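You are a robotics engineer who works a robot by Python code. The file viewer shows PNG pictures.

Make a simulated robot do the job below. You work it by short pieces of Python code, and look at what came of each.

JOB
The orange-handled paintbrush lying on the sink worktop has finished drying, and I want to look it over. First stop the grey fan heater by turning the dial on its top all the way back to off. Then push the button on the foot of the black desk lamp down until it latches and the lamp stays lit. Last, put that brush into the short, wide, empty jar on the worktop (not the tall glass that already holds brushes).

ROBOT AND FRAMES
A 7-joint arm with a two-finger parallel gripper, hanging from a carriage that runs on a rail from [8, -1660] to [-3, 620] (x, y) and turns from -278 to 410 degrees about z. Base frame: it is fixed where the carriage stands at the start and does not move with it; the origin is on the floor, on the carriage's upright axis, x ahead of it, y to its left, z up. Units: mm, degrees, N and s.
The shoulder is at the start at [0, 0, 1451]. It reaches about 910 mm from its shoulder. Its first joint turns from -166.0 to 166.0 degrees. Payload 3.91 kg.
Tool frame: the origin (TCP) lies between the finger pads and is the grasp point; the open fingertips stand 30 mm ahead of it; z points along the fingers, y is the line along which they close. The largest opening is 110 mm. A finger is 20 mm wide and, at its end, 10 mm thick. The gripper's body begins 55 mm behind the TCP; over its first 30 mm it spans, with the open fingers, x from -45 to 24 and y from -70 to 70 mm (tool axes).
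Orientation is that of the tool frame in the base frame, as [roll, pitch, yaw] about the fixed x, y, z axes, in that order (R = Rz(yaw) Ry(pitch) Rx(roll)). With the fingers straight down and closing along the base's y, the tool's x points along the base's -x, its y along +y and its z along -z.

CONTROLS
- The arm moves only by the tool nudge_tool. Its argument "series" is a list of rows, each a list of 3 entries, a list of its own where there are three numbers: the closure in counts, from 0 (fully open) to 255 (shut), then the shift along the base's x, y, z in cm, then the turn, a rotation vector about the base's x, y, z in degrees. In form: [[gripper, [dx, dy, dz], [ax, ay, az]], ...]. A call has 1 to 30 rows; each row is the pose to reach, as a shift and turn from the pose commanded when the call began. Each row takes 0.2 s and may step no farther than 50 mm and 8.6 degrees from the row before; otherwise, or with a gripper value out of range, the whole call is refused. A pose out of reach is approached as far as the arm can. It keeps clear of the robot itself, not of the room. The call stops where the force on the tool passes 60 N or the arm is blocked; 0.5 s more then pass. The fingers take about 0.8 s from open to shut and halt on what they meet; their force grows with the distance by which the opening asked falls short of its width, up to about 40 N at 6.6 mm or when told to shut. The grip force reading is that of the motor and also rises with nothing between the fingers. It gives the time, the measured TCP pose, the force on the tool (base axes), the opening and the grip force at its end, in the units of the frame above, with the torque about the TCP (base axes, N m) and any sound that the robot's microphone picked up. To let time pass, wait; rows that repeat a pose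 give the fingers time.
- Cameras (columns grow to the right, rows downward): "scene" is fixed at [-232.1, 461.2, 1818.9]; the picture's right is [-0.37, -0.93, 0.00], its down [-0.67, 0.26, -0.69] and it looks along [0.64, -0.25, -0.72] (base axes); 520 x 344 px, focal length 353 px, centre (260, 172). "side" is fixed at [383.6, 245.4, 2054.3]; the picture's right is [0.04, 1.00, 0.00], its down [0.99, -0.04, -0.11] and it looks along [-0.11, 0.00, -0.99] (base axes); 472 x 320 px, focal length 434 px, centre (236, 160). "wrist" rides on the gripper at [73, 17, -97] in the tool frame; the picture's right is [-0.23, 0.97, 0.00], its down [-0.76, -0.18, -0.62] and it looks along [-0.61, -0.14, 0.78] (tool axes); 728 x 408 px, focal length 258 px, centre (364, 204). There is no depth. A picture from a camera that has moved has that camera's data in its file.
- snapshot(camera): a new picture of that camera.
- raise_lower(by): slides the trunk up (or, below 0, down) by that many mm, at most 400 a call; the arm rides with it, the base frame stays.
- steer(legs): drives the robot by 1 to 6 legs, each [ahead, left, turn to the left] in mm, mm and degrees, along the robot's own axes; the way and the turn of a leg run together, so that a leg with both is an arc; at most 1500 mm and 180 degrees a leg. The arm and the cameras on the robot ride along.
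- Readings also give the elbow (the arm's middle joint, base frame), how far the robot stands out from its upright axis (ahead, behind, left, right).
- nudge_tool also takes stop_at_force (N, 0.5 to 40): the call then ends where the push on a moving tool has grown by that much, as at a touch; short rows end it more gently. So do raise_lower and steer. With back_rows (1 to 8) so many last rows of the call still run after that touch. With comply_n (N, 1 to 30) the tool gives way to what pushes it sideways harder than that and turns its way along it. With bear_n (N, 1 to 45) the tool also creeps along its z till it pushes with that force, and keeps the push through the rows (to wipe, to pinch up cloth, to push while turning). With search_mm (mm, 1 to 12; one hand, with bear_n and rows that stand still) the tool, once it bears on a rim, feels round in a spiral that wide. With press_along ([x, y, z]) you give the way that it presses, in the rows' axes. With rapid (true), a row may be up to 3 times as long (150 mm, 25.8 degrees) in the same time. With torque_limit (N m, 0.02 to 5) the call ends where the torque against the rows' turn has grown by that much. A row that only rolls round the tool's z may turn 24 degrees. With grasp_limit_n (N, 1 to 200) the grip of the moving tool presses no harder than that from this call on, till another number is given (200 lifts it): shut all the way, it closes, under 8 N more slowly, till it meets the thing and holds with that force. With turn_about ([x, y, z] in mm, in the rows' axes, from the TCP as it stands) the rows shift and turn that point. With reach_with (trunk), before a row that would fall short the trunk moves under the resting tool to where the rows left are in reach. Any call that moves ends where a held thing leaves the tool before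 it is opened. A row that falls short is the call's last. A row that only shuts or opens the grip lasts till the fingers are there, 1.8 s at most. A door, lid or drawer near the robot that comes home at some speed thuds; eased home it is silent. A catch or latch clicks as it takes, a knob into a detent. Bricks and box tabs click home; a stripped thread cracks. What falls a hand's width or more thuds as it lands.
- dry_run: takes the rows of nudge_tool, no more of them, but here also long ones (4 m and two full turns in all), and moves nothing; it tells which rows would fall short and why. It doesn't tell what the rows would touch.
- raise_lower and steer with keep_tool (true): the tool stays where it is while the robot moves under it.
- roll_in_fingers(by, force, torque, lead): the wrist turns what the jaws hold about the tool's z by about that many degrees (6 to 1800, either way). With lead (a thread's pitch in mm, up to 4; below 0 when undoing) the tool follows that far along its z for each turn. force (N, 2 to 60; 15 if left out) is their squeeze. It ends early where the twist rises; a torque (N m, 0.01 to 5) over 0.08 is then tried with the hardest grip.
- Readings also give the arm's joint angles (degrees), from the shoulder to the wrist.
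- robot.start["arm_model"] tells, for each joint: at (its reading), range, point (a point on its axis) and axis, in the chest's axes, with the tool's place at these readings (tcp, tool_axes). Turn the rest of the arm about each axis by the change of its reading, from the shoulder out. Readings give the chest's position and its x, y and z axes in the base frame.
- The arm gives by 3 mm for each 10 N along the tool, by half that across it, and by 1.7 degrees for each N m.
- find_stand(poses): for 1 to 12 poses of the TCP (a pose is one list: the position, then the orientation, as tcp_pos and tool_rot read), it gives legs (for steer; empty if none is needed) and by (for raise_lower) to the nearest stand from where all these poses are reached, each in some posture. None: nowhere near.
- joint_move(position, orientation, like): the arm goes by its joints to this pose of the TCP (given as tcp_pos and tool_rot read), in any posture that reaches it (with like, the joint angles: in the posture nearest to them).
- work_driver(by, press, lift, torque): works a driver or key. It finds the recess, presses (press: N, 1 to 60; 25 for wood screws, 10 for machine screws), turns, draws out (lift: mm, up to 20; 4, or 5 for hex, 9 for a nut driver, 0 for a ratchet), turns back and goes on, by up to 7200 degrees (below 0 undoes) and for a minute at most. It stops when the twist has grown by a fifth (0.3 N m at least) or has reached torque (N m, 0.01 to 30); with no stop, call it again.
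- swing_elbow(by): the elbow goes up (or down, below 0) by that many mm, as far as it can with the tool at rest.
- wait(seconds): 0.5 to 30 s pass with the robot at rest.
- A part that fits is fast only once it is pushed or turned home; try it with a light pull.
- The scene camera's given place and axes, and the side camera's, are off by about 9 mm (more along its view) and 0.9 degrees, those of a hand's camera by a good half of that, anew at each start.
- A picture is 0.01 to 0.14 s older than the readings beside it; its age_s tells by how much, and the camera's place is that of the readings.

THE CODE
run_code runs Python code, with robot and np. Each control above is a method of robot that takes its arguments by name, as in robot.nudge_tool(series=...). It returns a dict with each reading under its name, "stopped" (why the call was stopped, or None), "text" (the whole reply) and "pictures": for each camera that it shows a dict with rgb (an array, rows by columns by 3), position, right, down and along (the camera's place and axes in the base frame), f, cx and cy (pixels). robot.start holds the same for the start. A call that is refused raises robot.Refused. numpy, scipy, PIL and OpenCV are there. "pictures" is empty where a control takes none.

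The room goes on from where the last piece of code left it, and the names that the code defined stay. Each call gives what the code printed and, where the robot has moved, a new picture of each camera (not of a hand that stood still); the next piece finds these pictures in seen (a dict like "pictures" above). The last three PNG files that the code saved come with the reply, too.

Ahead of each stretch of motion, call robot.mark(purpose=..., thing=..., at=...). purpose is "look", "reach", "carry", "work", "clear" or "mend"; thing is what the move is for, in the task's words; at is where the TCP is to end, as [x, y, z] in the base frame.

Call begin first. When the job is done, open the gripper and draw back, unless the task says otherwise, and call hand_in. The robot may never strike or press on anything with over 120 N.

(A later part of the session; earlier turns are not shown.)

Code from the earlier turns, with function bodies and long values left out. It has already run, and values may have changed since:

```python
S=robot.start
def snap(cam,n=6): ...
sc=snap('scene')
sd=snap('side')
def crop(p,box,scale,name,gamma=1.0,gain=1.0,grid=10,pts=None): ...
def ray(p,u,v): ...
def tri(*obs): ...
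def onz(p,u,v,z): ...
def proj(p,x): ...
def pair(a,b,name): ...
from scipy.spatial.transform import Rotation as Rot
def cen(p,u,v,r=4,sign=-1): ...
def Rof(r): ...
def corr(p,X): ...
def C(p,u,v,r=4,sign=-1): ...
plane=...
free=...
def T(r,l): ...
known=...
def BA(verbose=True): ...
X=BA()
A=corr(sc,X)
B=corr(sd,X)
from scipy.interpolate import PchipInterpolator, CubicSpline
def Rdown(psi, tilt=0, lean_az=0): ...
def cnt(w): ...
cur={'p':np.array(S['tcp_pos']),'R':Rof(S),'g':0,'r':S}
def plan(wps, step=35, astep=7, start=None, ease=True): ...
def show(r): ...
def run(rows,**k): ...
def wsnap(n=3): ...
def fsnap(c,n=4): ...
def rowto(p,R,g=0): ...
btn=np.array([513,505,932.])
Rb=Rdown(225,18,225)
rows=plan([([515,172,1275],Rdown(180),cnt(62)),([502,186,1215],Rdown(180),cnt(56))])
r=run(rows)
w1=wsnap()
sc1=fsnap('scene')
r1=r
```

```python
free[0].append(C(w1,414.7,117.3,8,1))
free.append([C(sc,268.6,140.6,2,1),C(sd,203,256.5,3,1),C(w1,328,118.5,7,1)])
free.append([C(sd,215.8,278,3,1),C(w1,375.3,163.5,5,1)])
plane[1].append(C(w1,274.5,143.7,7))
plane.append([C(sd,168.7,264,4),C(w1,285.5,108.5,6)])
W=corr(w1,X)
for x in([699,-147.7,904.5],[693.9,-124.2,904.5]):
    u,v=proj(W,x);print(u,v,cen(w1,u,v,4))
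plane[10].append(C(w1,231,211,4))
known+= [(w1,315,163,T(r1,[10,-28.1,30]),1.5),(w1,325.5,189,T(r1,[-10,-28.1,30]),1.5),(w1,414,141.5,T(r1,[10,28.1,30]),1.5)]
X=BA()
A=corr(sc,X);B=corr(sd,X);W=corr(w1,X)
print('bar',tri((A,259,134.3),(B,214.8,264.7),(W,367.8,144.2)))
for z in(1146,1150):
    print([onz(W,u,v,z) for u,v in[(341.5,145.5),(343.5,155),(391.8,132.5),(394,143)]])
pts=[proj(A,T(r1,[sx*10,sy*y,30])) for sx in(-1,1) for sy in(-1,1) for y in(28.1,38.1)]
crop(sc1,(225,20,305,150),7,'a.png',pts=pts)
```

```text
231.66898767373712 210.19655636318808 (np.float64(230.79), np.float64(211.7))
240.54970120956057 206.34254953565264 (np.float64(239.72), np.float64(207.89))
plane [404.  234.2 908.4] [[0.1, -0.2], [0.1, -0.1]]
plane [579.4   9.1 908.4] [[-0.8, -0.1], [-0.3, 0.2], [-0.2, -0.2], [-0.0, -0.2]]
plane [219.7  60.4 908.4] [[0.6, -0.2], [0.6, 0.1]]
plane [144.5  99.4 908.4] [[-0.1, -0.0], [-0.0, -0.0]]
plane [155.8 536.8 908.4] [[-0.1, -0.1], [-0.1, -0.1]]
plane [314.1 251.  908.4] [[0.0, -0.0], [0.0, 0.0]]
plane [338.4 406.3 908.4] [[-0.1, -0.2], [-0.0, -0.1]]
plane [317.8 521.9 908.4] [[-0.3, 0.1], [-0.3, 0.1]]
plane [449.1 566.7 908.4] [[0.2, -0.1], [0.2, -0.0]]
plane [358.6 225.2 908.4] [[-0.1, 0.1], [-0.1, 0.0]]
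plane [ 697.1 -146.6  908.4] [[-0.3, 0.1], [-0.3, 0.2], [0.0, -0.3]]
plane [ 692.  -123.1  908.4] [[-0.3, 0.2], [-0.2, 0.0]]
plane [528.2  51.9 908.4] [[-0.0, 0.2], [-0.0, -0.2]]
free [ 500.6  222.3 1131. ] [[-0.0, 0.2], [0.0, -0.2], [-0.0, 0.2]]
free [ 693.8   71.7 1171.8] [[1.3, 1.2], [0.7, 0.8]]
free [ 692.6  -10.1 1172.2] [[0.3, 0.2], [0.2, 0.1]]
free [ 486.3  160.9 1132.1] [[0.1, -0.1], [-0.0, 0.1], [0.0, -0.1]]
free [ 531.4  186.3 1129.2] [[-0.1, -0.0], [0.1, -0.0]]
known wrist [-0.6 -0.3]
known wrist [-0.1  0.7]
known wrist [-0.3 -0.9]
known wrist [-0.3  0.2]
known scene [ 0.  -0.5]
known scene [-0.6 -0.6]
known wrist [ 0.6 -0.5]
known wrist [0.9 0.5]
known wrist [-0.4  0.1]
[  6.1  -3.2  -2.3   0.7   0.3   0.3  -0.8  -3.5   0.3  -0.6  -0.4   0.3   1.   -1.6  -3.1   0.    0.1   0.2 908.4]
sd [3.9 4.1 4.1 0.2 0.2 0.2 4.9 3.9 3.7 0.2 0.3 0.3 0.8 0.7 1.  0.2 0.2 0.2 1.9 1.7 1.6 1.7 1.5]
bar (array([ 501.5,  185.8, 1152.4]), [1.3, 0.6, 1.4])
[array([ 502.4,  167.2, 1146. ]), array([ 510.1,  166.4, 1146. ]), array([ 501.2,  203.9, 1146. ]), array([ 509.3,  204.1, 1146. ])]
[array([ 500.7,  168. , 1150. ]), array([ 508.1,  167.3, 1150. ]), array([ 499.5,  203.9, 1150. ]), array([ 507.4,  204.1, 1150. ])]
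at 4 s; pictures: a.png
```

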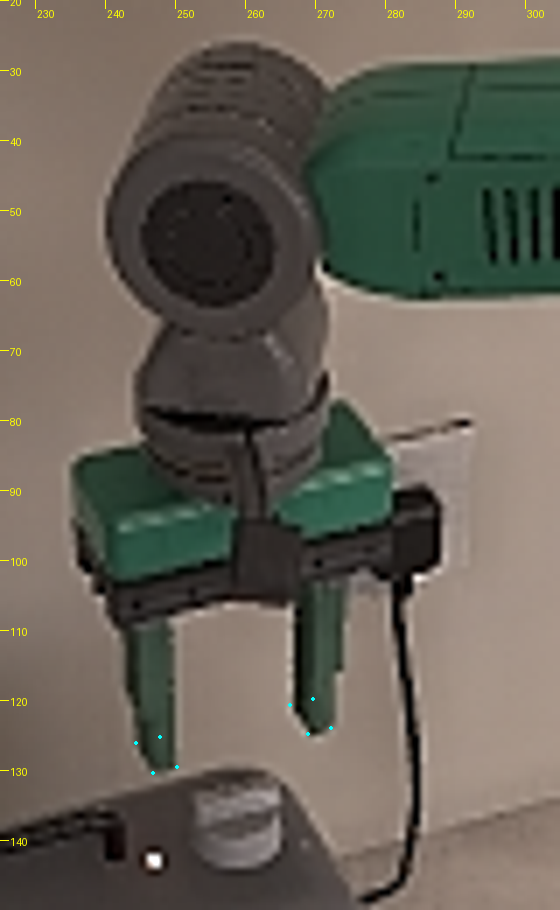

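```python
cur.update(p=np.array([502,186,1215.]),R=Rdown(180))
rows=plan([([501.8,186.2,1166],Rdown(180),cnt(49))],step=22)
r=run(rows)
r=run([[255,[0,0,0],[0,0,0]]],grasp_limit_n=20)
```

```text
clock: 5.2
tcp_pos: [500.6, 186.5, 1166.9]
tool_rot: [179.8, 0.1, 179.7]
force: [-0.3, -0.6, -0.2]
ft_torque: [-0.01, 0.0, 0.0]
width: 50.1
grasp_force: 0.1
joint angles: [40.5, 89.0, -101.0, 98.8, 87.4, -79.2, 58.8]
elbow: [294.5, -83.3, 1436.6]
joints allow a turn about the tool's z of: [110.0, -230.0]
trunk travel left (down, up): [-533.0, 47.0]
robot x, y, heading: [2.0, 119.8, 0.1]
stands out: [555.0, 100.0, 123.0, 277.0]
chest position: [-0.1, 118.1, 1449.5]
chest axes: [[1.0, 0.0001, 0.0], [-0.0001, 1.0, 0.0], [0.0, 0.0, 1.0]]
clock: 6.2
tcp_pos: [500.8, 186.6, 1166.8]
tool_rot: [179.8, 0.1, 179.8]
force: [0.1, 0.6, -0.1]
mean force: [-0.11, 0.26, 0.07]
ft_torque: [0.01, 0.0, 0.04]
width: 36.9
grasp_force: 19.5
joint angles: [40.5, 89.0, -101.0, 98.8, 87.4, -79.2, 58.8]
elbow: [294.5, -83.3, 1436.6]
joints allow a turn about the tool's z of: [110.0, -230.0]
trunk travel left (down, up): [-533.0, 47.0]
robot x, y, heading: [2.0, 119.8, 0.1]
stands out: [555.0, 100.0, 123.0, 277.0]
chest position: [-0.1, 118.1, 1449.5]
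chest axes: [[1.0, 0.0001, 0.0], [-0.0001, 1.0, 0.0], [0.0, 0.0, 1.0]]
at 6 s; pictures: scene, wrist, side
```

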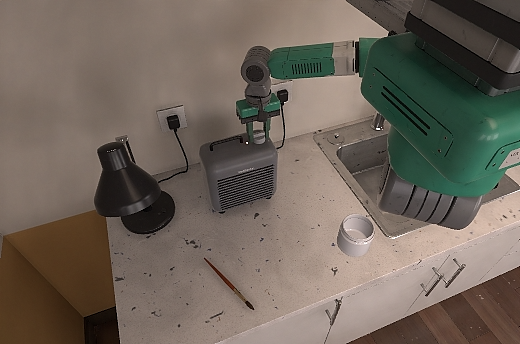

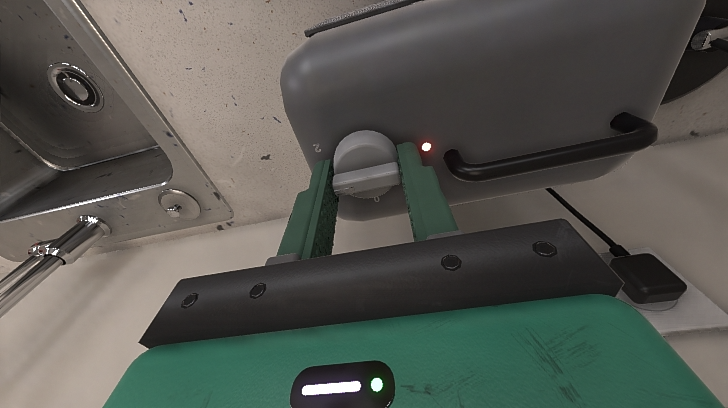

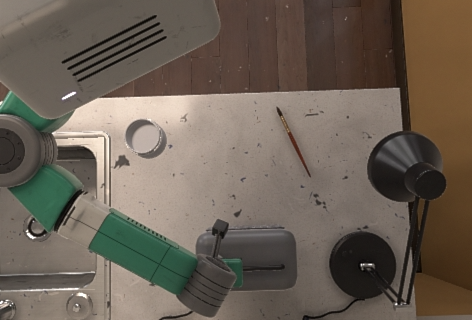

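```python
w2=wsnap();r2=r
robot.mark(purpose='work',thing='dial of the grey fan heater',at=[501,186,1167])
ang=[4,11,19,27,35,43,51,59,66,72,77,81,84,86.5,88.5,90,91.5,93,94.5,96]
r=run([[255,[0,0,0],[0,0,a]] for a in ang],torque_limit=0.22)
w3=wsnap();r3=r
crop(w3,(260,90,480,250),5,'a.png',grid=20)
```

```text
clock: 10.4
tcp_pos: [501.1, 188.5, 1167.1]
tool_rot: [179.4, 0.6, -88.5]
force: [-2.4, 0.0, 0.3]
ft_torque: [-0.01, -0.09, 0.01]
width: 37.0
grasp_force: 18.6
joint angles: [40.2, 89.2, -101.3, 98.3, 88.3, -78.9, -33.4]
elbow: [293.8, -84.4, 1440.6]
joints allow a turn about the tool's z of: [200.0, -130.0]
trunk travel left (down, up): [-535.0, 45.0]
robot x, y, heading: [2.0, 119.8, 0.1]
stands out: [560.0, 100.0, 120.0, 276.0]
chest position: [-1.4, 120.6, 1452.5]
chest axes: [[1.0, 0.0, -0.0002], [0.0, 1.0, 0.0], [0.0002, 0.0, 1.0]]
stopped in row 19: the torque grew by the amount asked; the commanded pose is now the measured one
at 10 s; pictures: scene, wrist, side, a.png
```

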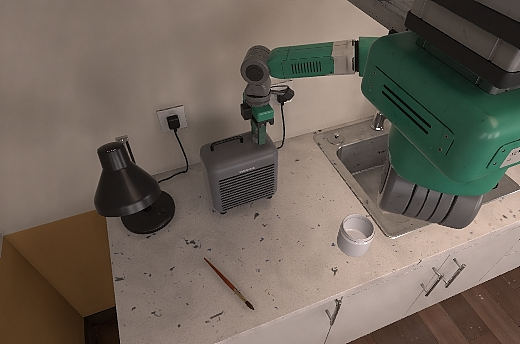

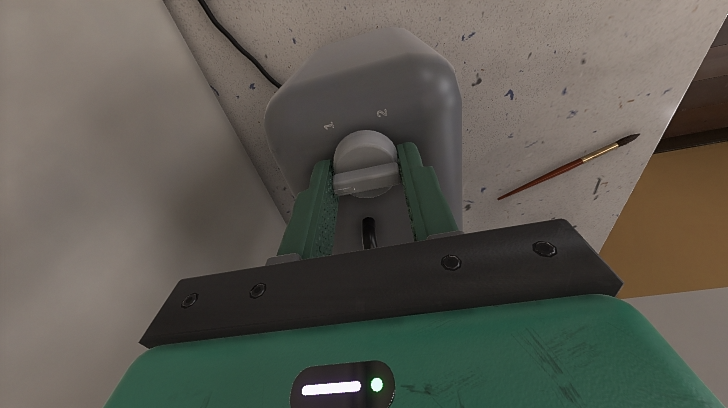

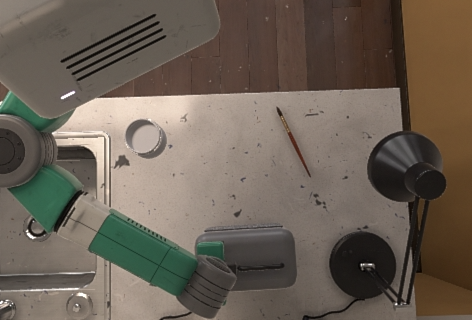

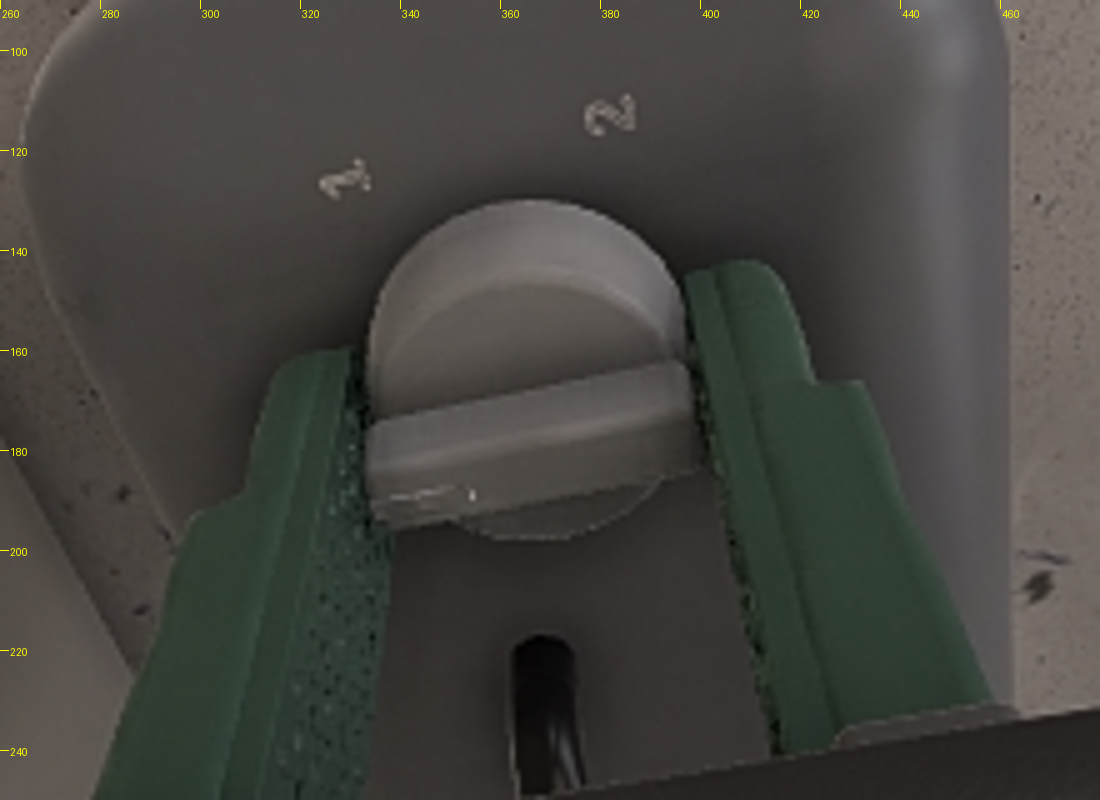

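```python
AM=S['arm_model']
def fk(q,chest):
    Rm=np.eye(3);t=np.zeros(3);pts=[];axs=[]
    for i in range(7):
        p=Rm@np.array(AM['point'][i])+t;a=Rm@np.array(AM['axis'][i]);a/=np.linalg.norm(a)
        pts.append(p+chest);axs.append(a)
        Q=Rot.from_rotvec(a*np.radians(q[i]-AM['at'][i])).as_matrix()
        t=Q@(t-p)+p;Rm=Q@Rm
    return Rm@np.array(AM['tcp'])+t+chest,Rm@np.array(AM['tool_axes']).T,np.array(pts),np.array(axs)
def ik(q,p,R,chest):
    q=np.array(q,float)
    for it in range(30):
        x,Rm,pts,axs=fk(q,chest)
        e=np.r_[(p-x)/1000,Rot.from_matrix(R@Rm.T).as_rotvec()]
        if np.linalg.norm(e)<1e-4:break
        J=np.r_[np.cross(axs,(x-pts)/1000).T,axs.T]
        q+=np.degrees(J.T@np.linalg.solve(J@J.T+1e-5*np.eye(6),e))*0.7
    return q
def boxpts(lo,hi,s=8):
    g=[np.linspace(a,b,max(2,int((b-a)/s)+1)) for a,b in zip(lo,hi)]
    return np.array(np.meshgrid(*g)).reshape(3,-1).T
HAND=np.r_[boxpts([-45,-70,-105],[24,70,-55]),boxpts([62,0,-128],[100,38,-86]),boxpts([-38,-38,-160],[38,38,-105]),boxpts([-10,-20,-55],[10,20,30])]
def segd(Pp,a,b):
    a=np.array(a,float);b=np.array(b,float);t=np.clip((Pp-a)@(b-a)/((b-a)@(b-a)),0,1);return np.linalg.norm(Pp-a-t[:,None]*(b-a),axis=1)
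def boxd(Pp,lo,hi): return np.linalg.norm(np.maximum(0,np.maximum(np.array(lo)-Pp,Pp-np.array(hi))),axis=1)
def obst(Pp):
    return {'rod':min(segd(Pp,[541,550,930],[586,550,1185]).min(),segd(Pp,[586,550,1185],[370,550,1315]).min())-16,
     'shade':min(np.linalg.norm(Pp-[320,550,1250],axis=1).min()-72,segd(Pp,[330,550,1270],[360,550,1345]).min()-32),
     'heater':min(boxd(Pp,[433,143,908],[568,362,1132]).min(),segd(Pp,[510,236,1150],[510,328,1150]).min()-6)}
def check(rows,every=1):
    q=cur['r']['joint angles'];ch=np.array(cur['r']['chest position'])
    for i,(g,d,rv) in enumerate(rows):
        p=cur['p']+np.array(d)*10;R=Rot.from_rotvec(rv,degrees=True).as_matrix()@cur['R']
        q=ik(q,p,R,ch);_,_,pts,_=fk(q,ch)
        if i%every and i<len(rows)-1: continue
        h=obst(HAND@R.T+p);a=obst(np.linspace(pts[3],pts[5],30))
        print(i,p.round(),'q',q.round(),'elb',pts[3].round(),'hand',[round(v) for v in h.values()],'arm',[round(v-55) for v in a.values()])
btn=tri((A,163.6,209.8),(B,344.8,253.8))[0];print(btn)
for psi,tilt,az in[(225,15,225),(235,15,240),(225,15,255),(215,18,255),(240,12,260),(250,15,250)]:
    Rb=Rdown(psi,tilt,az);print(psi,tilt,az)
    for h in(-4,50,120,200):
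        p=btn+[0,0,h]-Rb[:,2]*30
        print('  ',h,{k:round(v) for k,v in obst(HAND@Rb.T+p).items()},{k:round(v-55) for k,v in obst((p-205*Rb[:,2])[None]).items()})
```

```text
[511.9 502.8 935.3]
225 15 225
   -4 {'rod': 28, 'shade': 123, 'heater': 47} {'rod': 52, 'shade': 70, 'heater': 46}
   50 {'rod': 35, 'shade': 88, 'heater': 47} {'rod': 27, 'shade': 51, 'heater': 72}
   120 {'rod': 13, 'shade': 57, 'heater': 53} {'rod': 22, 'shade': 50, 'heater': 124}
   200 {'rod': -14, 'shade': 37, 'heater': 99} {'rod': 58, 'shade': 55, 'heater': 192}
235 15 240
   -4 {'rod': 27, 'shade': 131, 'heater': 26} {'rod': 55, 'shade': 84, 'heater': 37}
   50 {'rod': 33, 'shade': 100, 'heater': 26} {'rod': 33, 'shade': 67, 'heater': 64}
   120 {'rod': 21, 'shade': 65, 'heater': 37} {'rod': 33, 'shade': 66, 'heater': 119}
   200 {'rod': -15, 'shade': 46, 'heater': 96} {'rod': 69, 'shade': 71, 'heater': 186}
225 15 255
   -4 {'rod': 25, 'shade': 137, 'heater': 33} {'rod': 56, 'shade': 98, 'heater': 31}
   50 {'rod': 31, 'shade': 106, 'heater': 33} {'rod': 37, 'shade': 82, 'heater': 60}
   120 {'rod': 18, 'shade': 68, 'heater': 46} {'rod': 41, 'shade': 81, 'heater': 116}
   200 {'rod': -14, 'shade': 54, 'heater': 90} {'rod': 79, 'shade': 86, 'heater': 181}
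215 18 255
   -4 {'rod': 26, 'shade': 137, 'heater': 32} {'rod': 68, 'shade': 103, 'heater': 19}
   50 {'rod': 33, 'shade': 106, 'heater': 32} {'rod': 50, 'shade': 86, 'heater': 49}
   120 {'rod': 11, 'shade': 70, 'heater': 41} {'rod': 51, 'shade': 84, 'heater': 106}
   200 {'rod': -13, 'shade': 57, 'heater': 80} {'rod': 84, 'shade': 91, 'heater': 173}
240 12 260
   -4 {'rod': 20, 'shade': 139, 'heater': 24} {'rod': 43, 'shade': 98, 'heater': 42}
   50 {'rod': 25, 'shade': 111, 'heater': 24} {'rod': 26, 'shade': 83, 'heater': 70}
   120 {'rod': 16, 'shade': 72, 'heater': 37} {'rod': 34, 'shade': 83, 'heater': 124}
   200 {'rod': -14, 'shade': 56, 'heater': 103} {'rod': 76, 'shade': 86, 'heater': 189}
250 15 250
   -4 {'rod': 23, 'shade': 130, 'heater': 12} {'rod': 56, 'shade': 93, 'heater': 33}
   50 {'rod': 26, 'shade': 102, 'heater': 12} {'rod': 36, 'shade': 77, 'heater': 61}
   120 {'rod': 29, 'shade': 67, 'heater': 24} {'rod': 39, 'shade': 76, 'heater': 117}
   200 {'rod': -4, 'shade': 54, 'heater': 92} {'rod': 76, 'shade': 81, 'heater': 182}
at 10 s; pictures: none, as the robot has not moved
```

```python
Rb=Rdown(222,14,240)
hov=btn-Rb[:,2]*(30+30)
cur['g']=cnt(50)
wps=[([501,189,1205],Rdown(271),cnt(50)),([492,290,1235],Rdown(255,4,240),cnt(30)),([478,425,1205],Rdown(228,11,240),255),([482,455,1105],Rb,255),(hov,Rb,255)]
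rows=plan(wps,step=34,astep=6.5)
print(len(rows));check(rows)
print(robot.dry_run(series=rows+[rowto(btn-Rb[:,2]*22,Rb,255)])['text'])
```

```text
18
0 [ 501.  189. 1180.] q [  40.   90. -100.   99.   89.  -80.  -33.] elb [ 293.  -82. 1447.] hand [300, 265, 18] arm [314, 301, 179]
1 [ 501.  189. 1203.] q [ 41.  92. -99. 100.  91. -81. -32.] elb [ 293.  -83. 1460.] hand [301, 264, 38] arm [319, 306, 202]
2 [ 500.  202. 1218.] q [ 40.  93. -97. 100.  92. -82. -28.] elb [ 296.  -77. 1467.] hand [286, 250, 39] arm [313, 297, 214]
3 [ 497.  236. 1229.] q [ 36.  94. -96. 100.  92. -82. -20.] elb [ 307.  -59. 1470.] hand [247, 215, 43] arm [288, 270, 223]
4 [ 493.  276. 1234.] q [ 32.  93. -95. 100.  92. -81. -10.] elb [ 319.  -37. 1471.] hand [202, 177, 48] arm [259, 239, 229]
5 [ 490.  308. 1234.] q [ 29.  93. -95.  99.  92. -80.  -2.] elb [ 328.  -16. 1469.] hand [166, 147, 48] arm [234, 213, 229]
6 [ 486.  342. 1231.] q [ 25.  92. -95.  97.  91. -79.   7.] elb [ 337.    6. 1464.] hand [128, 119, 45] arm [206, 184, 226]
7 [ 482.  375. 1224.] q [ 21.  91. -95.  96.  89. -77.  17.] elb [ 344.   28. 1458.] hand [91, 95, 50] arm [177, 155, 220]
8 [ 479.  404. 1216.] q [ 18.  90. -96.  95.  87. -75.  25.] elb [ 349.   49. 1452.] hand [60, 77, 59] arm [151, 129, 215]
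9 [ 478.  424. 1205.] q [ 15.  89. -96.  93.  85. -74.  31.] elb [ 351.   63. 1444.] hand [39, 62, 62] arm [131, 110, 208]
10 [ 478.  436. 1185.] q [ 14.  87. -97.  92.  83. -71.  34.] elb [ 352.   71. 1431.] hand [30, 54, 62] arm [113, 97, 190]
11 [ 480.  444. 1152.] q [  13.   84. -100.   90.   80.  -68.   36.] elb [ 351.   79. 1412.] hand [28, 51, 54] arm [94, 88, 160]
12 [ 481.  452. 1116.] q [  11.   81. -102.   87.   77.  -65.   37.] elb [ 349.   89. 1391.] hand [32, 51, 29] arm [77, 80, 129]
13 [ 484.  461. 1085.] q [   9.   79. -103.   83.   75.  -63.   36.] elb [ 347.  103. 1374.] hand [44, 59, 19] arm [62, 68, 106]
14 [ 489.  470. 1055.] q [   6.   76. -104.   78.   75.  -60.   35.] elb [ 343.  120. 1358.] hand [50, 74, 22] arm [52, 62, 82]
15 [ 496.  480. 1026.] q [   3.   73. -104.   71.   74.  -58.   32.] elb [ 338.  139. 1341.] hand [54, 90, 29] arm [45, 63, 59]
16 [ 502.  487. 1004.] q [   0.   71. -104.   66.   75.  -56.   29.] elb [ 332.  155. 1329.] hand [42, 101, 36] arm [43, 68, 43]
17 [505. 490. 994.] q [  -1.   70. -104.   63.   75.  -55.   28.] elb [ 329.  164. 1323.] hand [36, 107, 39] arm [43, 71, 36]
every row is in reach
at 10 s; pictures: scene, wrist, side
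```

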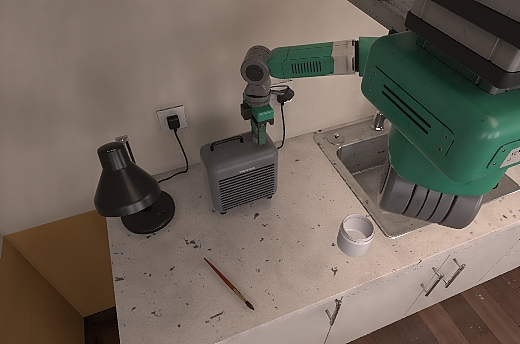

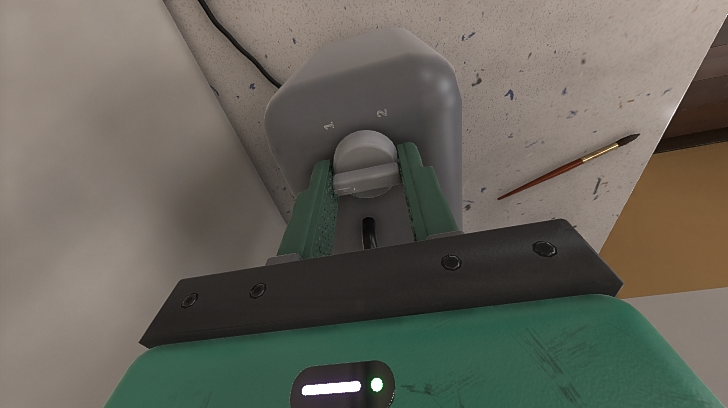

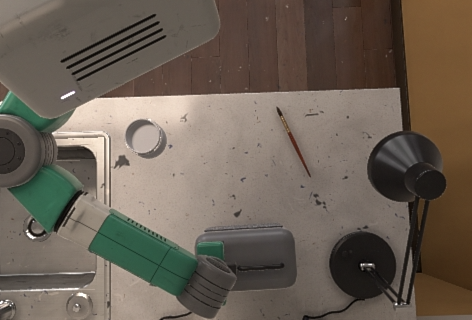

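```python
robot.mark(purpose='clear',thing='dial of the grey fan heater',at=[501,189,1205])
r=run([[cnt(50),[0,0,0],[0,0,0]]])
wps=[([501,188,1205],Rdown(271),cnt(50)),([492,290,1235],Rdown(255,4,240),cnt(30)),([478,425,1205],Rdown(228,11,240),255),([480,462,1105],Rb,255),(hov,Rb,255)]
rows=plan(wps,step=32,astep=6.5)
robot.mark(purpose='reach',thing='button on the foot of the black desk lamp',at=hov.round().tolist())
r=run(rows)
w4=wsnap();r4=r;sc4=fsnap('scene');sd4=fsnap('side')
W=corr(w4,X)
crop(w4,(270,60,490,220),5,'a.png',grid=20,gamma=0.7,gain=1.4,pts=[proj(W,btn)])
pair(crop(sc4,(110,90,290,250),4,None,gamma=0.8,grid=20),crop(sd4,(195,245,240,285),10,None),'b.png')
```

```text
clock: 10.9
tcp_pos: [501.7, 187.2, 1167.0]
tool_rot: [179.4, 0.6, -88.5]
force: [-0.6, -0.1, 0.2]
mean force: [-1.29, 0.15, 0.06]
ft_torque: [-0.01, -0.04, -0.01]
width: 49.8
grasp_force: 0.0
joint angles: [40.2, 89.1, -101.3, 98.1, 88.3, -78.9, -33.5]
elbow: [293.8, -84.4, 1440.6]
joints allow a turn about the tool's z of: [200.0, -130.0]
trunk travel left (down, up): [-535.0, 45.0]
robot x, y, heading: [2.0, 119.8, 0.1]
stands out: [561.0, 100.0, 120.0, 276.0]
chest position: [-1.3, 120.6, 1452.6]
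chest axes: [[1.0, 0.0001, 0.0], [-0.0001, 1.0, 0.0], [0.0, 0.0, 1.0]]
clock: 14.9
tcp_pos: [505.0, 489.7, 995.0]
tool_rot: [175.3, 13.1, -138.6]
force: [0.3, -0.4, -0.6]
ft_torque: [0.0, -0.02, 0.01]
width: 0.3
grasp_force: 28.1
joint angles: [-1.1, 70.0, -103.4, 62.5, 75.4, -55.7, 27.3]
elbow: [326.6, 163.6, 1322.5]
joints allow a turn about the tool's z of: [150.0, -200.0]
trunk travel left (down, up): [-535.0, 45.0]
robot x, y, heading: [2.0, 119.8, 0.1]
stands out: [555.0, 94.0, 415.0, 94.0]
chest position: [-1.2, 120.6, 1452.4]
chest axes: [[1.0, 0.0001, 0.0001], [-0.0001, 1.0, 0.0], [-0.0001, 0.0, 1.0]]
at 15 s; pictures: scene, wrist, side, a.png, b.png
```

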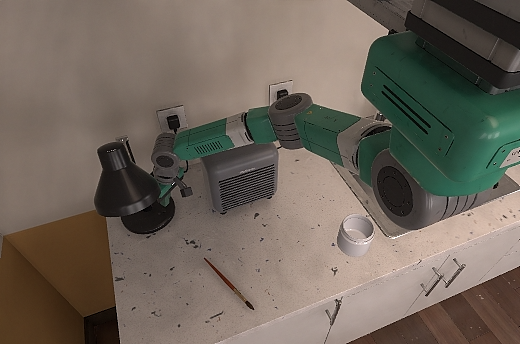

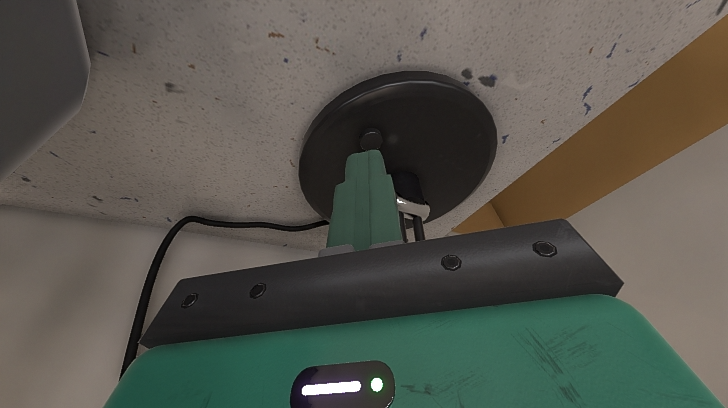

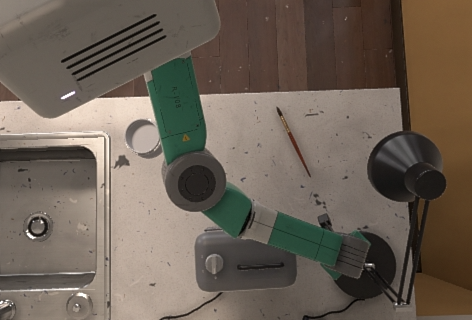

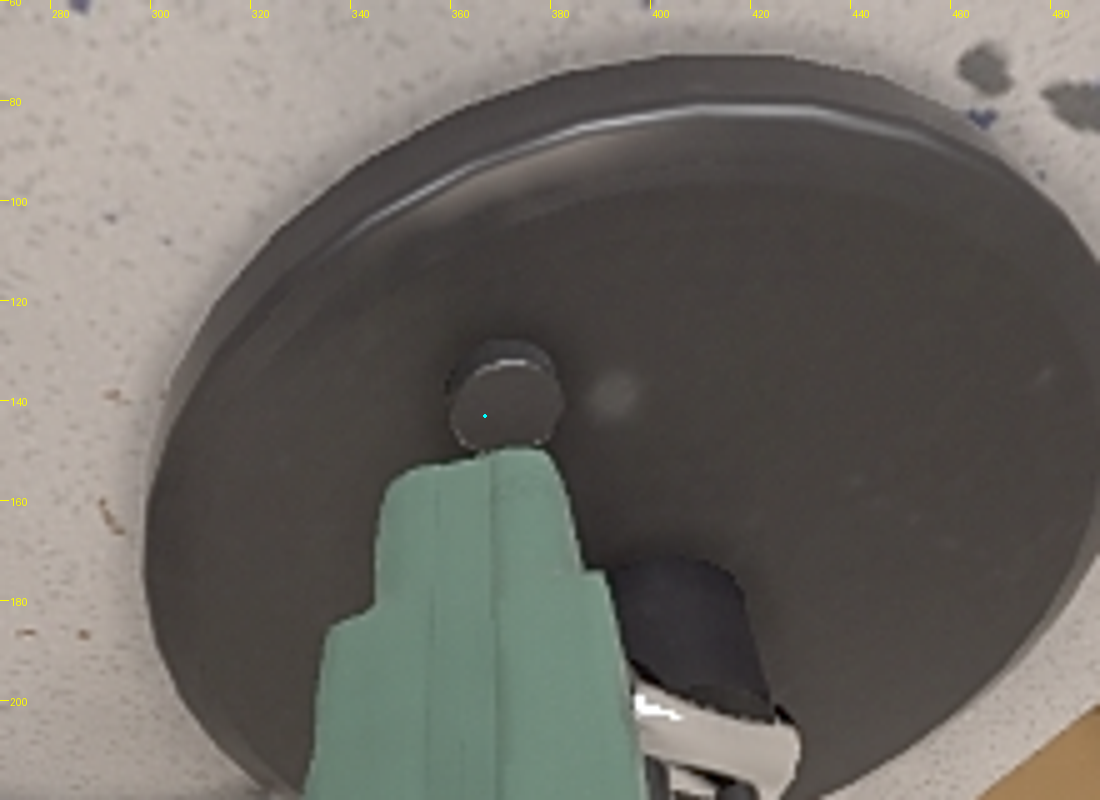

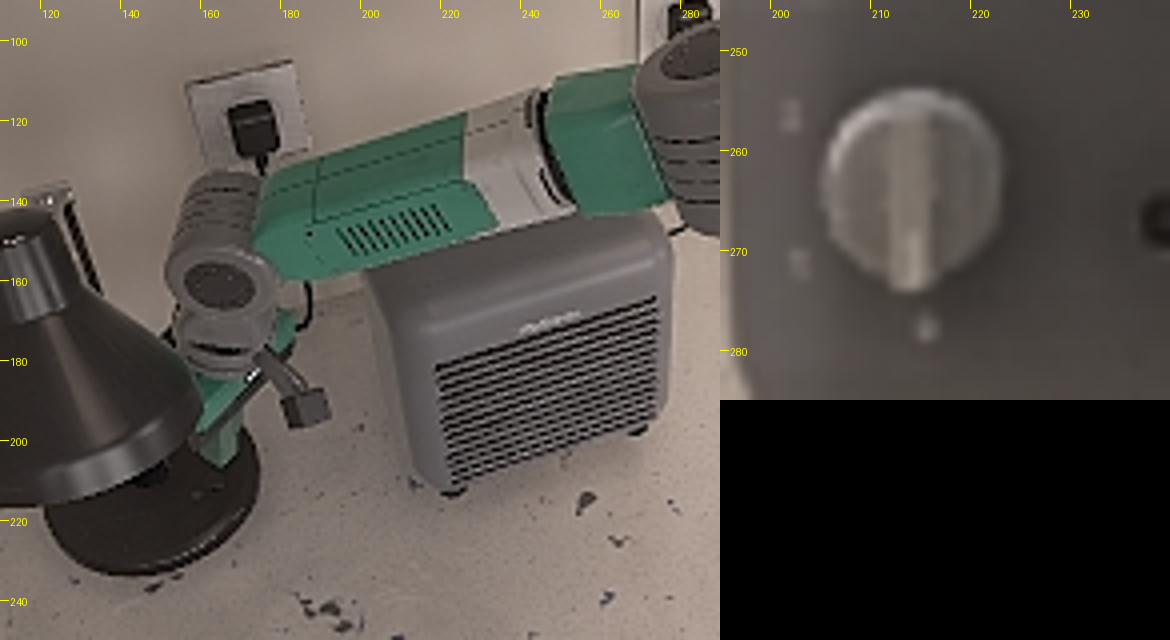

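```python
def addview(w,idxs,r=6):
    Wc=corr(w,X)
    for i in idxs:
        x=np.r_[X[19+2*i:21+2*i],X[18]];u,v=proj(Wc,x)
        if 8<u<720 and 6<v<220:
            c=cen(w,u,v,r);print(i,x,round(u,1),round(v,1),c)
            if np.hypot(c[0]-u,c[1]-v)<5: plane[i].append((w,*c))
addview(w3,[1,2,3,4,5,7,12]);addview(w4,[8],12)
free.append([(sc,163.6,209.8),(sd,344.8,253.8),(w4,371.3,141.3)])
free.append([C(sc,159.2,213.7,2,1),C(sd,350.6,251.5,2,1),C(w4,393,139,8,1)])
X=BA()
A=corr(sc,X);B=corr(sd,X);W=corr(w4,X)
btn=X[-6:-3];print(btn)
for psi,tilt,az in[(222,14,240),(225,11,228),(228,12,230)]:
    Rq=Rdown(psi,tilt,az);p=btn+[0,0,-5]-Rq@[6,0,30]
    check([rowto(p,Rq)])
```

```text
5 [314.1 251.  908.4] 509.2 92.9 (np.float64(510.42), np.float64(94.45))
8 [449.1 566.7 908.4] 484.5 82.3 (np.float64(488.11), np.float64(81.14))
plane [402.  235.  908.6] [[0.1, -0.3], [0.1, -0.2]]
plane [577.9  10.  908.6] [[-0.8, -0.2], [-0.4, 0.1], [-0.2, -0.1], [-0.0, -0.4]]
plane [217.7  60.5 908.6] [[0.7, -0.3], [0.6, 0.1]]
plane [142.2  99.4 908.6] [[-0.0, -0.1], [0.0, -0.0]]
plane [152.7 538.1 908.6] [[-0.1, 0.1], [-0.2, 0.1]]
plane [311.9 252.  908.6] [[-0.2, 0.0], [0.3, -0.1], [-0.1, -0.4]]
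plane [336.  407.4 908.6] [[-0.1, -0.2], [-0.0, -0.2]]
plane [315.1 523.3 908.6] [[-0.4, 0.2], [-0.4, 0.1]]
plane [446.8 568.3 908.6] [[0.2, -0.2], [0.1, 0.1], [0.1, -0.0]]
plane [356.5 226.  908.6] [[-0.1, -0.0], [-0.1, -0.0]]
plane [ 695.5 -145.6  908.6] [[-0.3, 0.1], [-0.1, 0.2], [-0.2, -0.1]]
plane [ 690.4 -122.3  908.6] [[-0.2, 0.2], [-0.2, 0.1]]
plane [526.9  52.6 908.6] [[-0.1, 0.3], [0.1, -0.3]]
free [ 500.3  222.6 1130.6] [[0.1, -0.0], [-0.1, 0.1], [0.1, -0.1]]
free [ 693.3   72.2 1171.6] [[1.3, 1.2], [0.7, 0.8]]
free [ 692.    -9.7 1172.1] [[0.3, 0.2], [0.2, 0.2]]
free [ 485.9  161.  1131.9] [[0.2, -0.3], [-0.1, 0.3], [0.1, -0.3]]
free [ 530.5  186.6 1130.1] [[-0.3, -0.0], [0.2, -0.0]]
free [509.4 504.6 935.1] [[0.3, 0.3], [0.5, -0.3], [-0.3, 0.1]]
free [504.7 521.2 929. ] [[-0.2, 0.2], [0.0, -0.4], [-0.3, 0.2]]
known wrist [-0.5 -0.2]
known wrist [-0.   0.8]
known wrist [-0.4 -0.7]
known wrist [-0.4  0.3]
known scene [ 0.1 -0.4]
known scene [-0.7 -0.5]
known wrist [ 0.7 -0.4]
known wrist [1.  0.6]
known wrist [-0.5  0.2]
[  3.6  -3.3   0.7   0.7   0.4   0.4   1.5  -5.4   2.9  -0.5  -0.1   0.4   0.8  -1.8  -3.6  -0.1   0.3   0.2 908.6]
sd [3.2 3.7 3.4 0.2 0.2 0.1 4.4 3.5 2.7 0.2 0.2 0.1 0.8 0.6 0.9 0.1 0.2 0.2 1.6 1.1 1.1 1.2 1.1]
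[509.4 504.6 935.1]
0 [510. 502. 961.] q [  -7.   67. -102.   52.   77.  -53.   23.] elb [ 316.  194. 1304.] hand [20, 127, 50] arm [46, 76, 16]
0 [510. 504. 961.] q [ -10.   68. -103.   49.   77.  -55.   21.] elb [ 313.  212. 1309.] hand [16, 121, 56] arm [33, 64, 26]
0 [509. 504. 961.] q [  -9.   68. -104.   51.   76.  -54.   18.] elb [ 315.  206. 1308.] hand [18, 124, 50] arm [37, 66, 24]
at 15 s; pictures: none, as the robot has not moved
```

```python
Rq=Rdown(225,11.5,228);pc=btn-Rq@[6,0,30]
robot.mark(purpose='reach',thing='button on the foot of the black desk lamp',at=(pc+[0,0,6]).round().tolist())
r=run(plan([(pc+[0,0,6],Rq,255)],step=15))
robot.mark(purpose='work',thing='button on the foot of the black desk lamp',at=(pc+[0,0,-4]).round().tolist())
r=run([[255,[0,0,-d/10],[0,0,0]] for d in(2,4,5.5,7,8.2,9.4,10.6,11.8,13,14,15,16)],stop_at_force=13)
```

```text
clock: 16.1
tcp_pos: [510.3, 504.5, 971.5]
tool_rot: [179.4, 11.5, -135.0]
force: [-0.8, -0.6, 0.4]
ft_torque: [0.04, 0.01, 0.0]
width: 0.3
grasp_force: 28.6
joint angles: [-8.2, 68.3, -103.1, 52.7, 75.4, -56.0, 22.6]
elbow: [319.6, 206.7, 1310.8]
joints allow a turn about the tool's z of: [150.0, -190.0]
trunk travel left (down, up): [-535.0, 45.0]
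robot x, y, heading: [2.0, 119.8, 0.1]
stands out: [558.0, 94.0, 432.0, 94.0]
chest position: [-1.2, 120.6, 1452.4]
chest axes: [[1.0, 0.0, 0.0001], [0.0, 1.0, 0.0], [-0.0001, 0.0, 1.0]]
clock: 18.6
tcp_pos: [510.0, 504.4, 964.1]
tool_rot: [179.4, 11.5, -135.0]
force: [0.1, 0.1, 2.1]
ft_torque: [0.01, 0.0, 0.02]
width: 0.3
grasp_force: 28.9
joint angles: [-9.0, 67.4, -102.5, 50.8, 75.2, -55.6, 21.5]
elbow: [314.1, 210.1, 1309.9]
joints allow a turn about the tool's z of: [150.0, -190.0]
trunk travel left (down, up): [-535.0, 45.0]
robot x, y, heading: [2.5, 121.1, -0.1]
stands out: [560.0, 94.0, 433.0, 94.0]
chest position: [-1.2, 120.7, 1452.2]
chest axes: [[1.0, 0.0001, 0.0001], [-0.0001, 1.0, 0.0], [-0.0001, 0.0, 1.0]]
heard: click
stopped in row 10: the force on the tool changed by as much as was asked; the commanded pose now lies on the row's line, as far along as the tool got
at 19 s; pictures: scene, wrist, side
```

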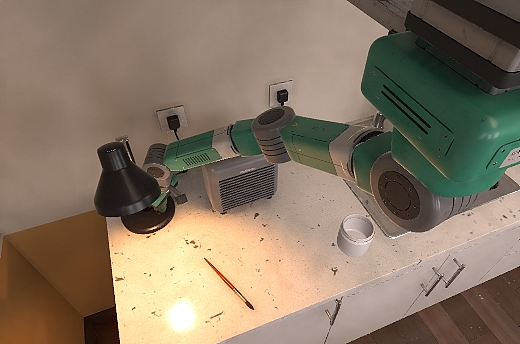

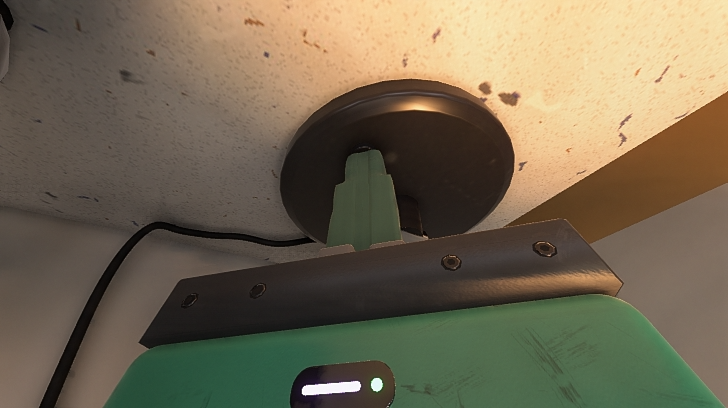

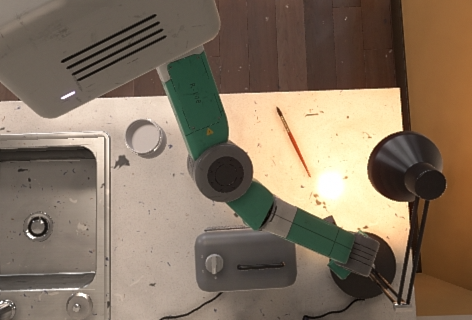

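```python
hend=tri((A,204.2,257.8),(B,310.4,177.3),(corr(w3,X),497.5,199))[0];btip=tri((A,254.2,309.8),(B,276.5,106.6),(corr(w3,X),640,133.8))[0]
fer=tri((A,234.3,289.6),(B,289.2,132.2))[0]
print(hend,btip,fer,np.linalg.norm(btip-hend),np.linalg.norm(fer-hend))
bd=(btip-hend);bd[2]=0;bd/=np.linalg.norm(bd);psi=np.degrees(np.arctan2(bd[1],bd[0]))%360;print(psi)
gp=hend+bd*134
jar=tri((A,358.3,226.8),(B,142.6,136))[0];print('jar',jar,[np.linalg.norm(onz(B,u,v,jar[2])-jar).round(1) for u,v in[(125.3,136),(159.6,136),(142.6,119),(142.6,153)]])
Rg=Rdown(psi)
hovb=np.r_[gp[:2],985]
wps=[(cur['p']+[-3,-3,24],Rq,255),([440,445,1000],Rdown(218,9,228),cnt(8)),([330,392,1005],Rdown(209,3,228),cnt(25)),(hovb,Rg,cnt(36))]
rows=plan(wps,step=32);check(rows)
for ps in(psi,230,260):
    Rp=Rdown(ps,48,ps+180);h=np.array([np.cos(np.radians(ps)),np.sin(np.radians(ps)),0])
    e=np.r_[jar[:2],914]-h*36;p=e-Rp@[-134,0,26]
    print(ps);check(rows+plan(wps+[(p+[0,120,110],Rp,0),(p,Rp,0)])[len(rows):],every=100)
```

```text
[311.8 429.  914.3] [119.6 347.7 913.7] [190.  378.6 914. ] 208.68849992273175 131.81612192747897
202.92821037363834
jar [202.1   4.1 991.7] [np.float64(42.9), np.float64(42.6), np.float64(42.8), np.float64(42.8)]
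0 [509. 504. 977.] q [  -7.   69. -103.   54.   75.  -57.   23.] elb [ 320.  200. 1315.] hand [20, 110, 54] arm [26, 61, 36]
1 [504. 499. 991.] q [  -5.   70. -103.   59.   74.  -58.   26.] elb [ 326.  186. 1323.] hand [28, 100, 51] arm [25, 58, 44]
2 [483. 480. 996.] q [   0.   71. -105.   69.   72.  -60.   33.] elb [ 332.  156. 1327.] hand [56, 91, 36] arm [42, 50, 41]
3 [455. 455. 999.] q [   6.   72. -108.   79.   69.  -62.   42.] elb [ 334.  123. 1329.] hand [92, 84, 11] arm [66, 44, 36]
4 [ 428.  437. 1001.] q [   9.   72. -109.   86.   67.  -64.   48.] elb [ 334.  101. 1330.] hand [112, 78, 0] arm [84, 41, 36]
5 [ 401.  421. 1003.] q [  12.   72. -111.   93.   65.  -66.   54.] elb [ 333.   83. 1330.] hand [128, 73, 0] arm [99, 40, 43]
6 [ 373.  406. 1004.] q [  15.   72. -112.   98.   64.  -68.   60.] elb [ 330.   69. 1329.] hand [144, 70, 0] arm [113, 41, 55]
7 [ 344.  395. 1005.] q [  16.   72. -114.  103.   63.  -70.   66.] elb [ 328.   60. 1326.] hand [159, 69, 18] arm [126, 43, 72]
8 [ 314.  389. 1005.] q [  17.   71. -115.  108.   61.  -72.   71.] elb [ 325.   55. 1322.] hand [173, 70, 48] arm [136, 46, 93]
9 [ 285.  384. 1002.] q [  18.   70. -116.  112.   59.  -74.   77.] elb [ 322.   53. 1315.] hand [188, 76, 78] arm [149, 53, 115]
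10 [254. 381. 998.] q [  18.   69. -118.  115.   57.  -75.   82.] elb [ 318.   54. 1306.] hand [205, 87, 109] arm [166, 64, 136]
11 [223. 378. 993.] q [  17.   67. -120.  118.   54.  -77.   87.] elb [ 313.   57. 1295.] hand [224, 103, 140] arm [185, 79, 144]
12 [200. 377. 988.] q [  17.   65. -122.  120.   52.  -78.   91.] elb [ 309.   61. 1285.] hand [241, 117, 165] arm [201, 92, 144]
13 [188. 377. 985.] q [  16.   64. -122.  120.   51.  -79.   93.] elb [ 307.   64. 1280.] hand [249, 125, 176] arm [209, 99, 144]
202.92821037363834
0 [509. 504. 977.] q [  -7.   69. -103.   54.   75.  -57.   23.] elb [ 320.  200. 1315.] hand [20, 110, 54] arm [26, 61, 36]
26 [ 170.   -9. 1031.] q [  64.   83. -136.  117.   89.  -93.   34.] elb [ 174. -183. 1385.] hand [500, 418, 157] arm [453, 380, 103]
230
0 [509. 504. 977.] q [  -7.   69. -103.   54.   75.  -57.   23.] elb [ 320.  200. 1315.] hand [20, 110, 54] arm [26, 61, 36]
26 [ 180.  -22. 1031.] q [  54.   88. -143.  123.   77.  -92.   26.] elb [ 227. -151. 1408.] hand [483, 393, 153] arm [416, 338, 111]
260
0 [509. 504. 977.] q [  -7.   69. -103.   54.   75.  -57.   23.] elb [ 320.  200. 1315.] hand [20, 110, 54] arm [26, 61, 36]
27 [ 196.  -30. 1031.] q [  41.   92. -153.  130.   61.  -90.   21.] elb [ 278. -101. 1429.] hand [486, 398, 168] arm [406, 321, 160]
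at 19 s; pictures: none, as the robot has not moved
```

```python
wps=[(cur['p']+[-4,-3,22],Rq,255),([450,472,992],Rdown(205,9,240),255),([370,432,995],Rdown(psi,5,250),cnt(12)),([280,392,995],Rdown(psi,2,250),cnt(28)),(hovb,Rg,cnt(36))]
rows=plan(wps,step=32);check(rows)
print(robot.dry_run(series=rows+[rowto(np.r_[gp[:2],940],Rg,cnt(36))])['text'])
```

```text
0 [509. 503. 977.] q [  -7.   69. -103.   54.   75.  -57.   23.] elb [ 320.  199. 1315.] hand [20, 110, 54] arm [27, 61, 36]
1 [503. 499. 987.] q [  -5.   70. -103.   59.   74.  -58.   26.] elb [ 325.  187. 1321.] hand [28, 101, 53] arm [26, 57, 42]
2 [487. 491. 990.] q [  -2.   70. -104.   64.   73.  -59.   36.] elb [ 328.  171. 1321.] hand [45, 90, 44] arm [34, 51, 40]
3 [467. 480. 991.] q [   1.   70. -105.   70.   71.  -61.   48.] elb [ 329.  152. 1319.] hand [64, 80, 32] arm [46, 43, 37]
4 [444. 469. 992.] q [   4.   69. -106.   77.   69.  -63.   55.] elb [ 330.  133. 1318.] hand [86, 73, 20] arm [59, 37, 35]
5 [419. 456. 994.] q [   7.   70. -107.   83.   68.  -64.   60.] elb [ 330.  116. 1317.] hand [105, 69, 13] arm [73, 30, 37]
6 [390. 442. 995.] q [  10.   70. -109.   90.   67.  -66.   64.] elb [ 329.  101. 1317.] hand [121, 66, 13] arm [87, 24, 45]
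7 [363. 428. 995.] q [  12.   70. -111.   95.   65.  -68.   69.] elb [ 328.   88. 1317.] hand [139, 64, 12] arm [102, 24, 57]
8 [335. 415. 995.] q [  14.   70. -113.  101.   63.  -70.   73.] elb [ 326.   76. 1316.] hand [156, 64, 30] arm [119, 30, 73]
9 [308. 402. 995.] q [  16.   70. -115.  106.   61.  -71.   77.] elb [ 324.   66. 1314.] hand [174, 69, 57] arm [135, 39, 93]
10 [280. 392. 995.] q [  16.   69. -117.  111.   59.  -73.   81.] elb [ 322.   60. 1311.] hand [191, 76, 85] arm [150, 50, 115]
11 [251. 385. 994.] q [  17.   69. -119.  115.   57.  -74.   85.] elb [ 319.   59. 1306.] hand [207, 88, 114] arm [167, 63, 135]
12 [222. 380. 990.] q [  16.   67. -121.  118.   54.  -76.   89.] elb [ 316.   61. 1298.] hand [226, 104, 143] arm [186, 79, 144]
13 [199. 377. 987.] q [  16.   66. -122.  120.   53.  -77.   92.] elb [ 313.   65. 1290.] hand [241, 118, 165] arm [202, 92, 145]
14 [188. 377. 985.] q [  15.   66. -123.  120.   52.  -78.   94.] elb [ 311.   67. 1286.] hand [249, 125, 176] arm [209, 99, 145]
every row is in reach
at 19 s; pictures: scene, wrist, side
```

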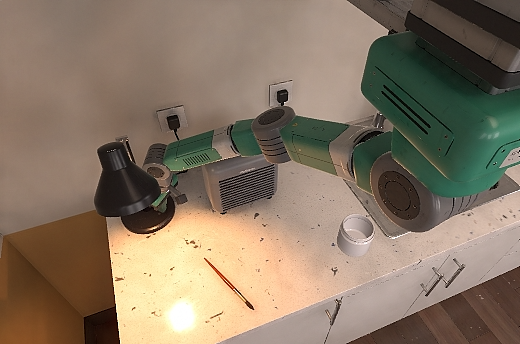

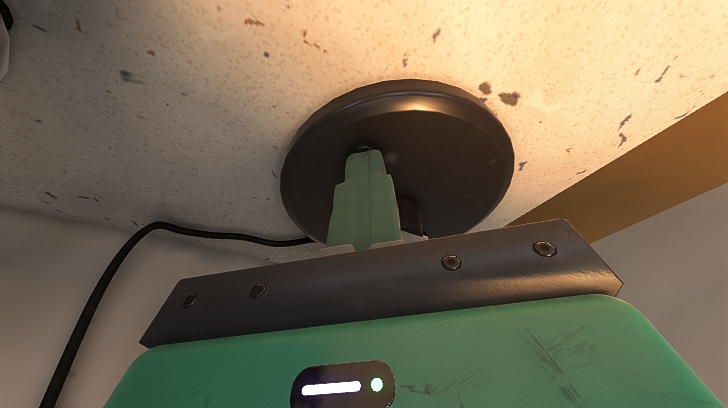

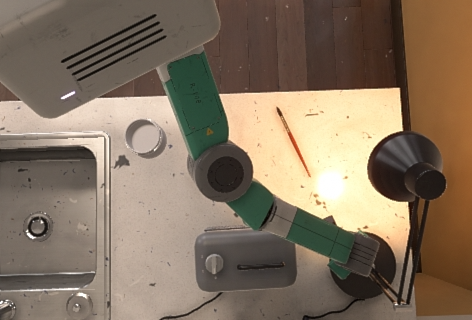

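```python
wps=[(cur['p']+[-4,-3,20],Rq,255),([450,478,987],Rdown(205,9,240),255),([370,439,988],Rdown(psi,5,250),cnt(14)),([280,394,990],Rdown(psi,2,250),cnt(28)),(np.r_[gp[:2],980],Rg,cnt(36))]
rows=plan(wps,step=28)
robot.mark(purpose='reach',thing='orange-handled paintbrush',at=[188,377,940])
r=run(rows)
w5=wsnap();r5=r;sc5=fsnap('scene');sd5=fsnap('side')
W=corr(w5,X)
crop(w5,(230,0,510,240),4,'a.png',grid=20,pts=[proj(W,x) for x in(hend,fer,gp)])
```

```text
Traceback (most recent call last):
  File "code18", line 5, in <module>
    r=run(rows)
  File "code6", line 29, in run
    r=robot.nudge_tool(series=rows,**k)
Refused: row 4 steps farther than a row can; nothing moved
at 19 s; pictures: scene, wrist, side
```

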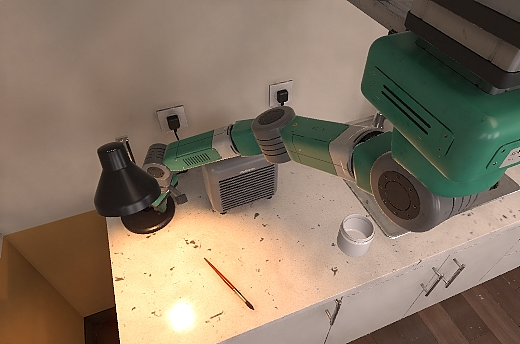

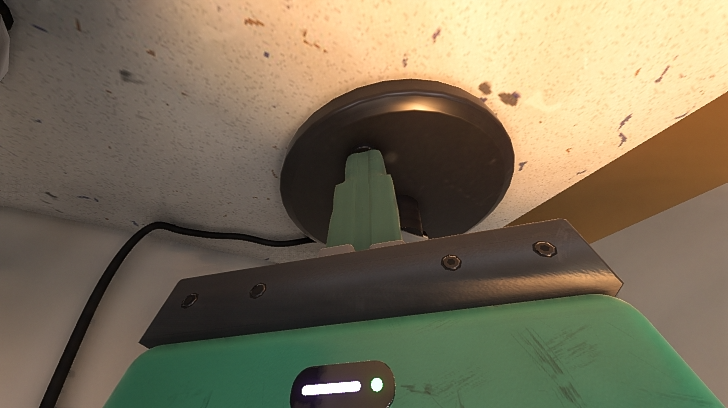

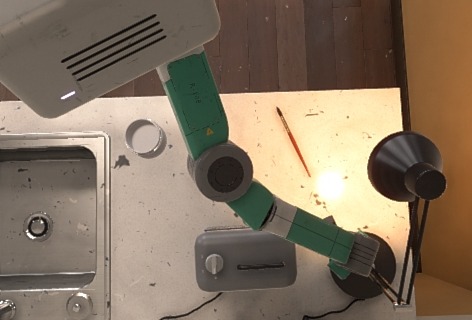

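```python
rows=plan(wps,step=28,astep=5.5)
robot.mark(purpose='reach',thing='orange-handled paintbrush',at=[188,377,940])
r=run(rows)
w5=wsnap();r5=r;sc5=fsnap('scene');sd5=fsnap('side')
W=corr(w5,X)
crop(w5,(230,0,510,240),4,'a.png',grid=20,pts=[proj(W,x) for x in(hend,fer,gp)])
```

```text
clock: 22.4
tcp_pos: [186.9, 377.8, 979.3]
tool_rot: [-179.7, 0.4, -157.2]
force: [0.7, 0.1, -0.1]
ft_torque: [0.0, -0.02, 0.01]
width: 36.0
grasp_force: 0.0
joint angles: [15.1, 64.6, -123.0, 119.8, 50.5, -77.8, 94.1]
elbow: [309.7, 67.7, 1281.8]
joints allow a turn about the tool's z of: [130.0, -290.0]
trunk travel left (down, up): [-535.0, 45.0]
robot x, y, heading: [2.5, 121.0, -0.1]
stands out: [393.0, 94.0, 319.0, 126.0]
chest position: [-1.3, 120.6, 1452.3]
chest axes: [[1.0, 0.0001, 0.0], [-0.0001, 1.0, 0.0], [0.0, 0.0, 1.0]]
at 22 s; pictures: scene, wrist, side, a.png
```

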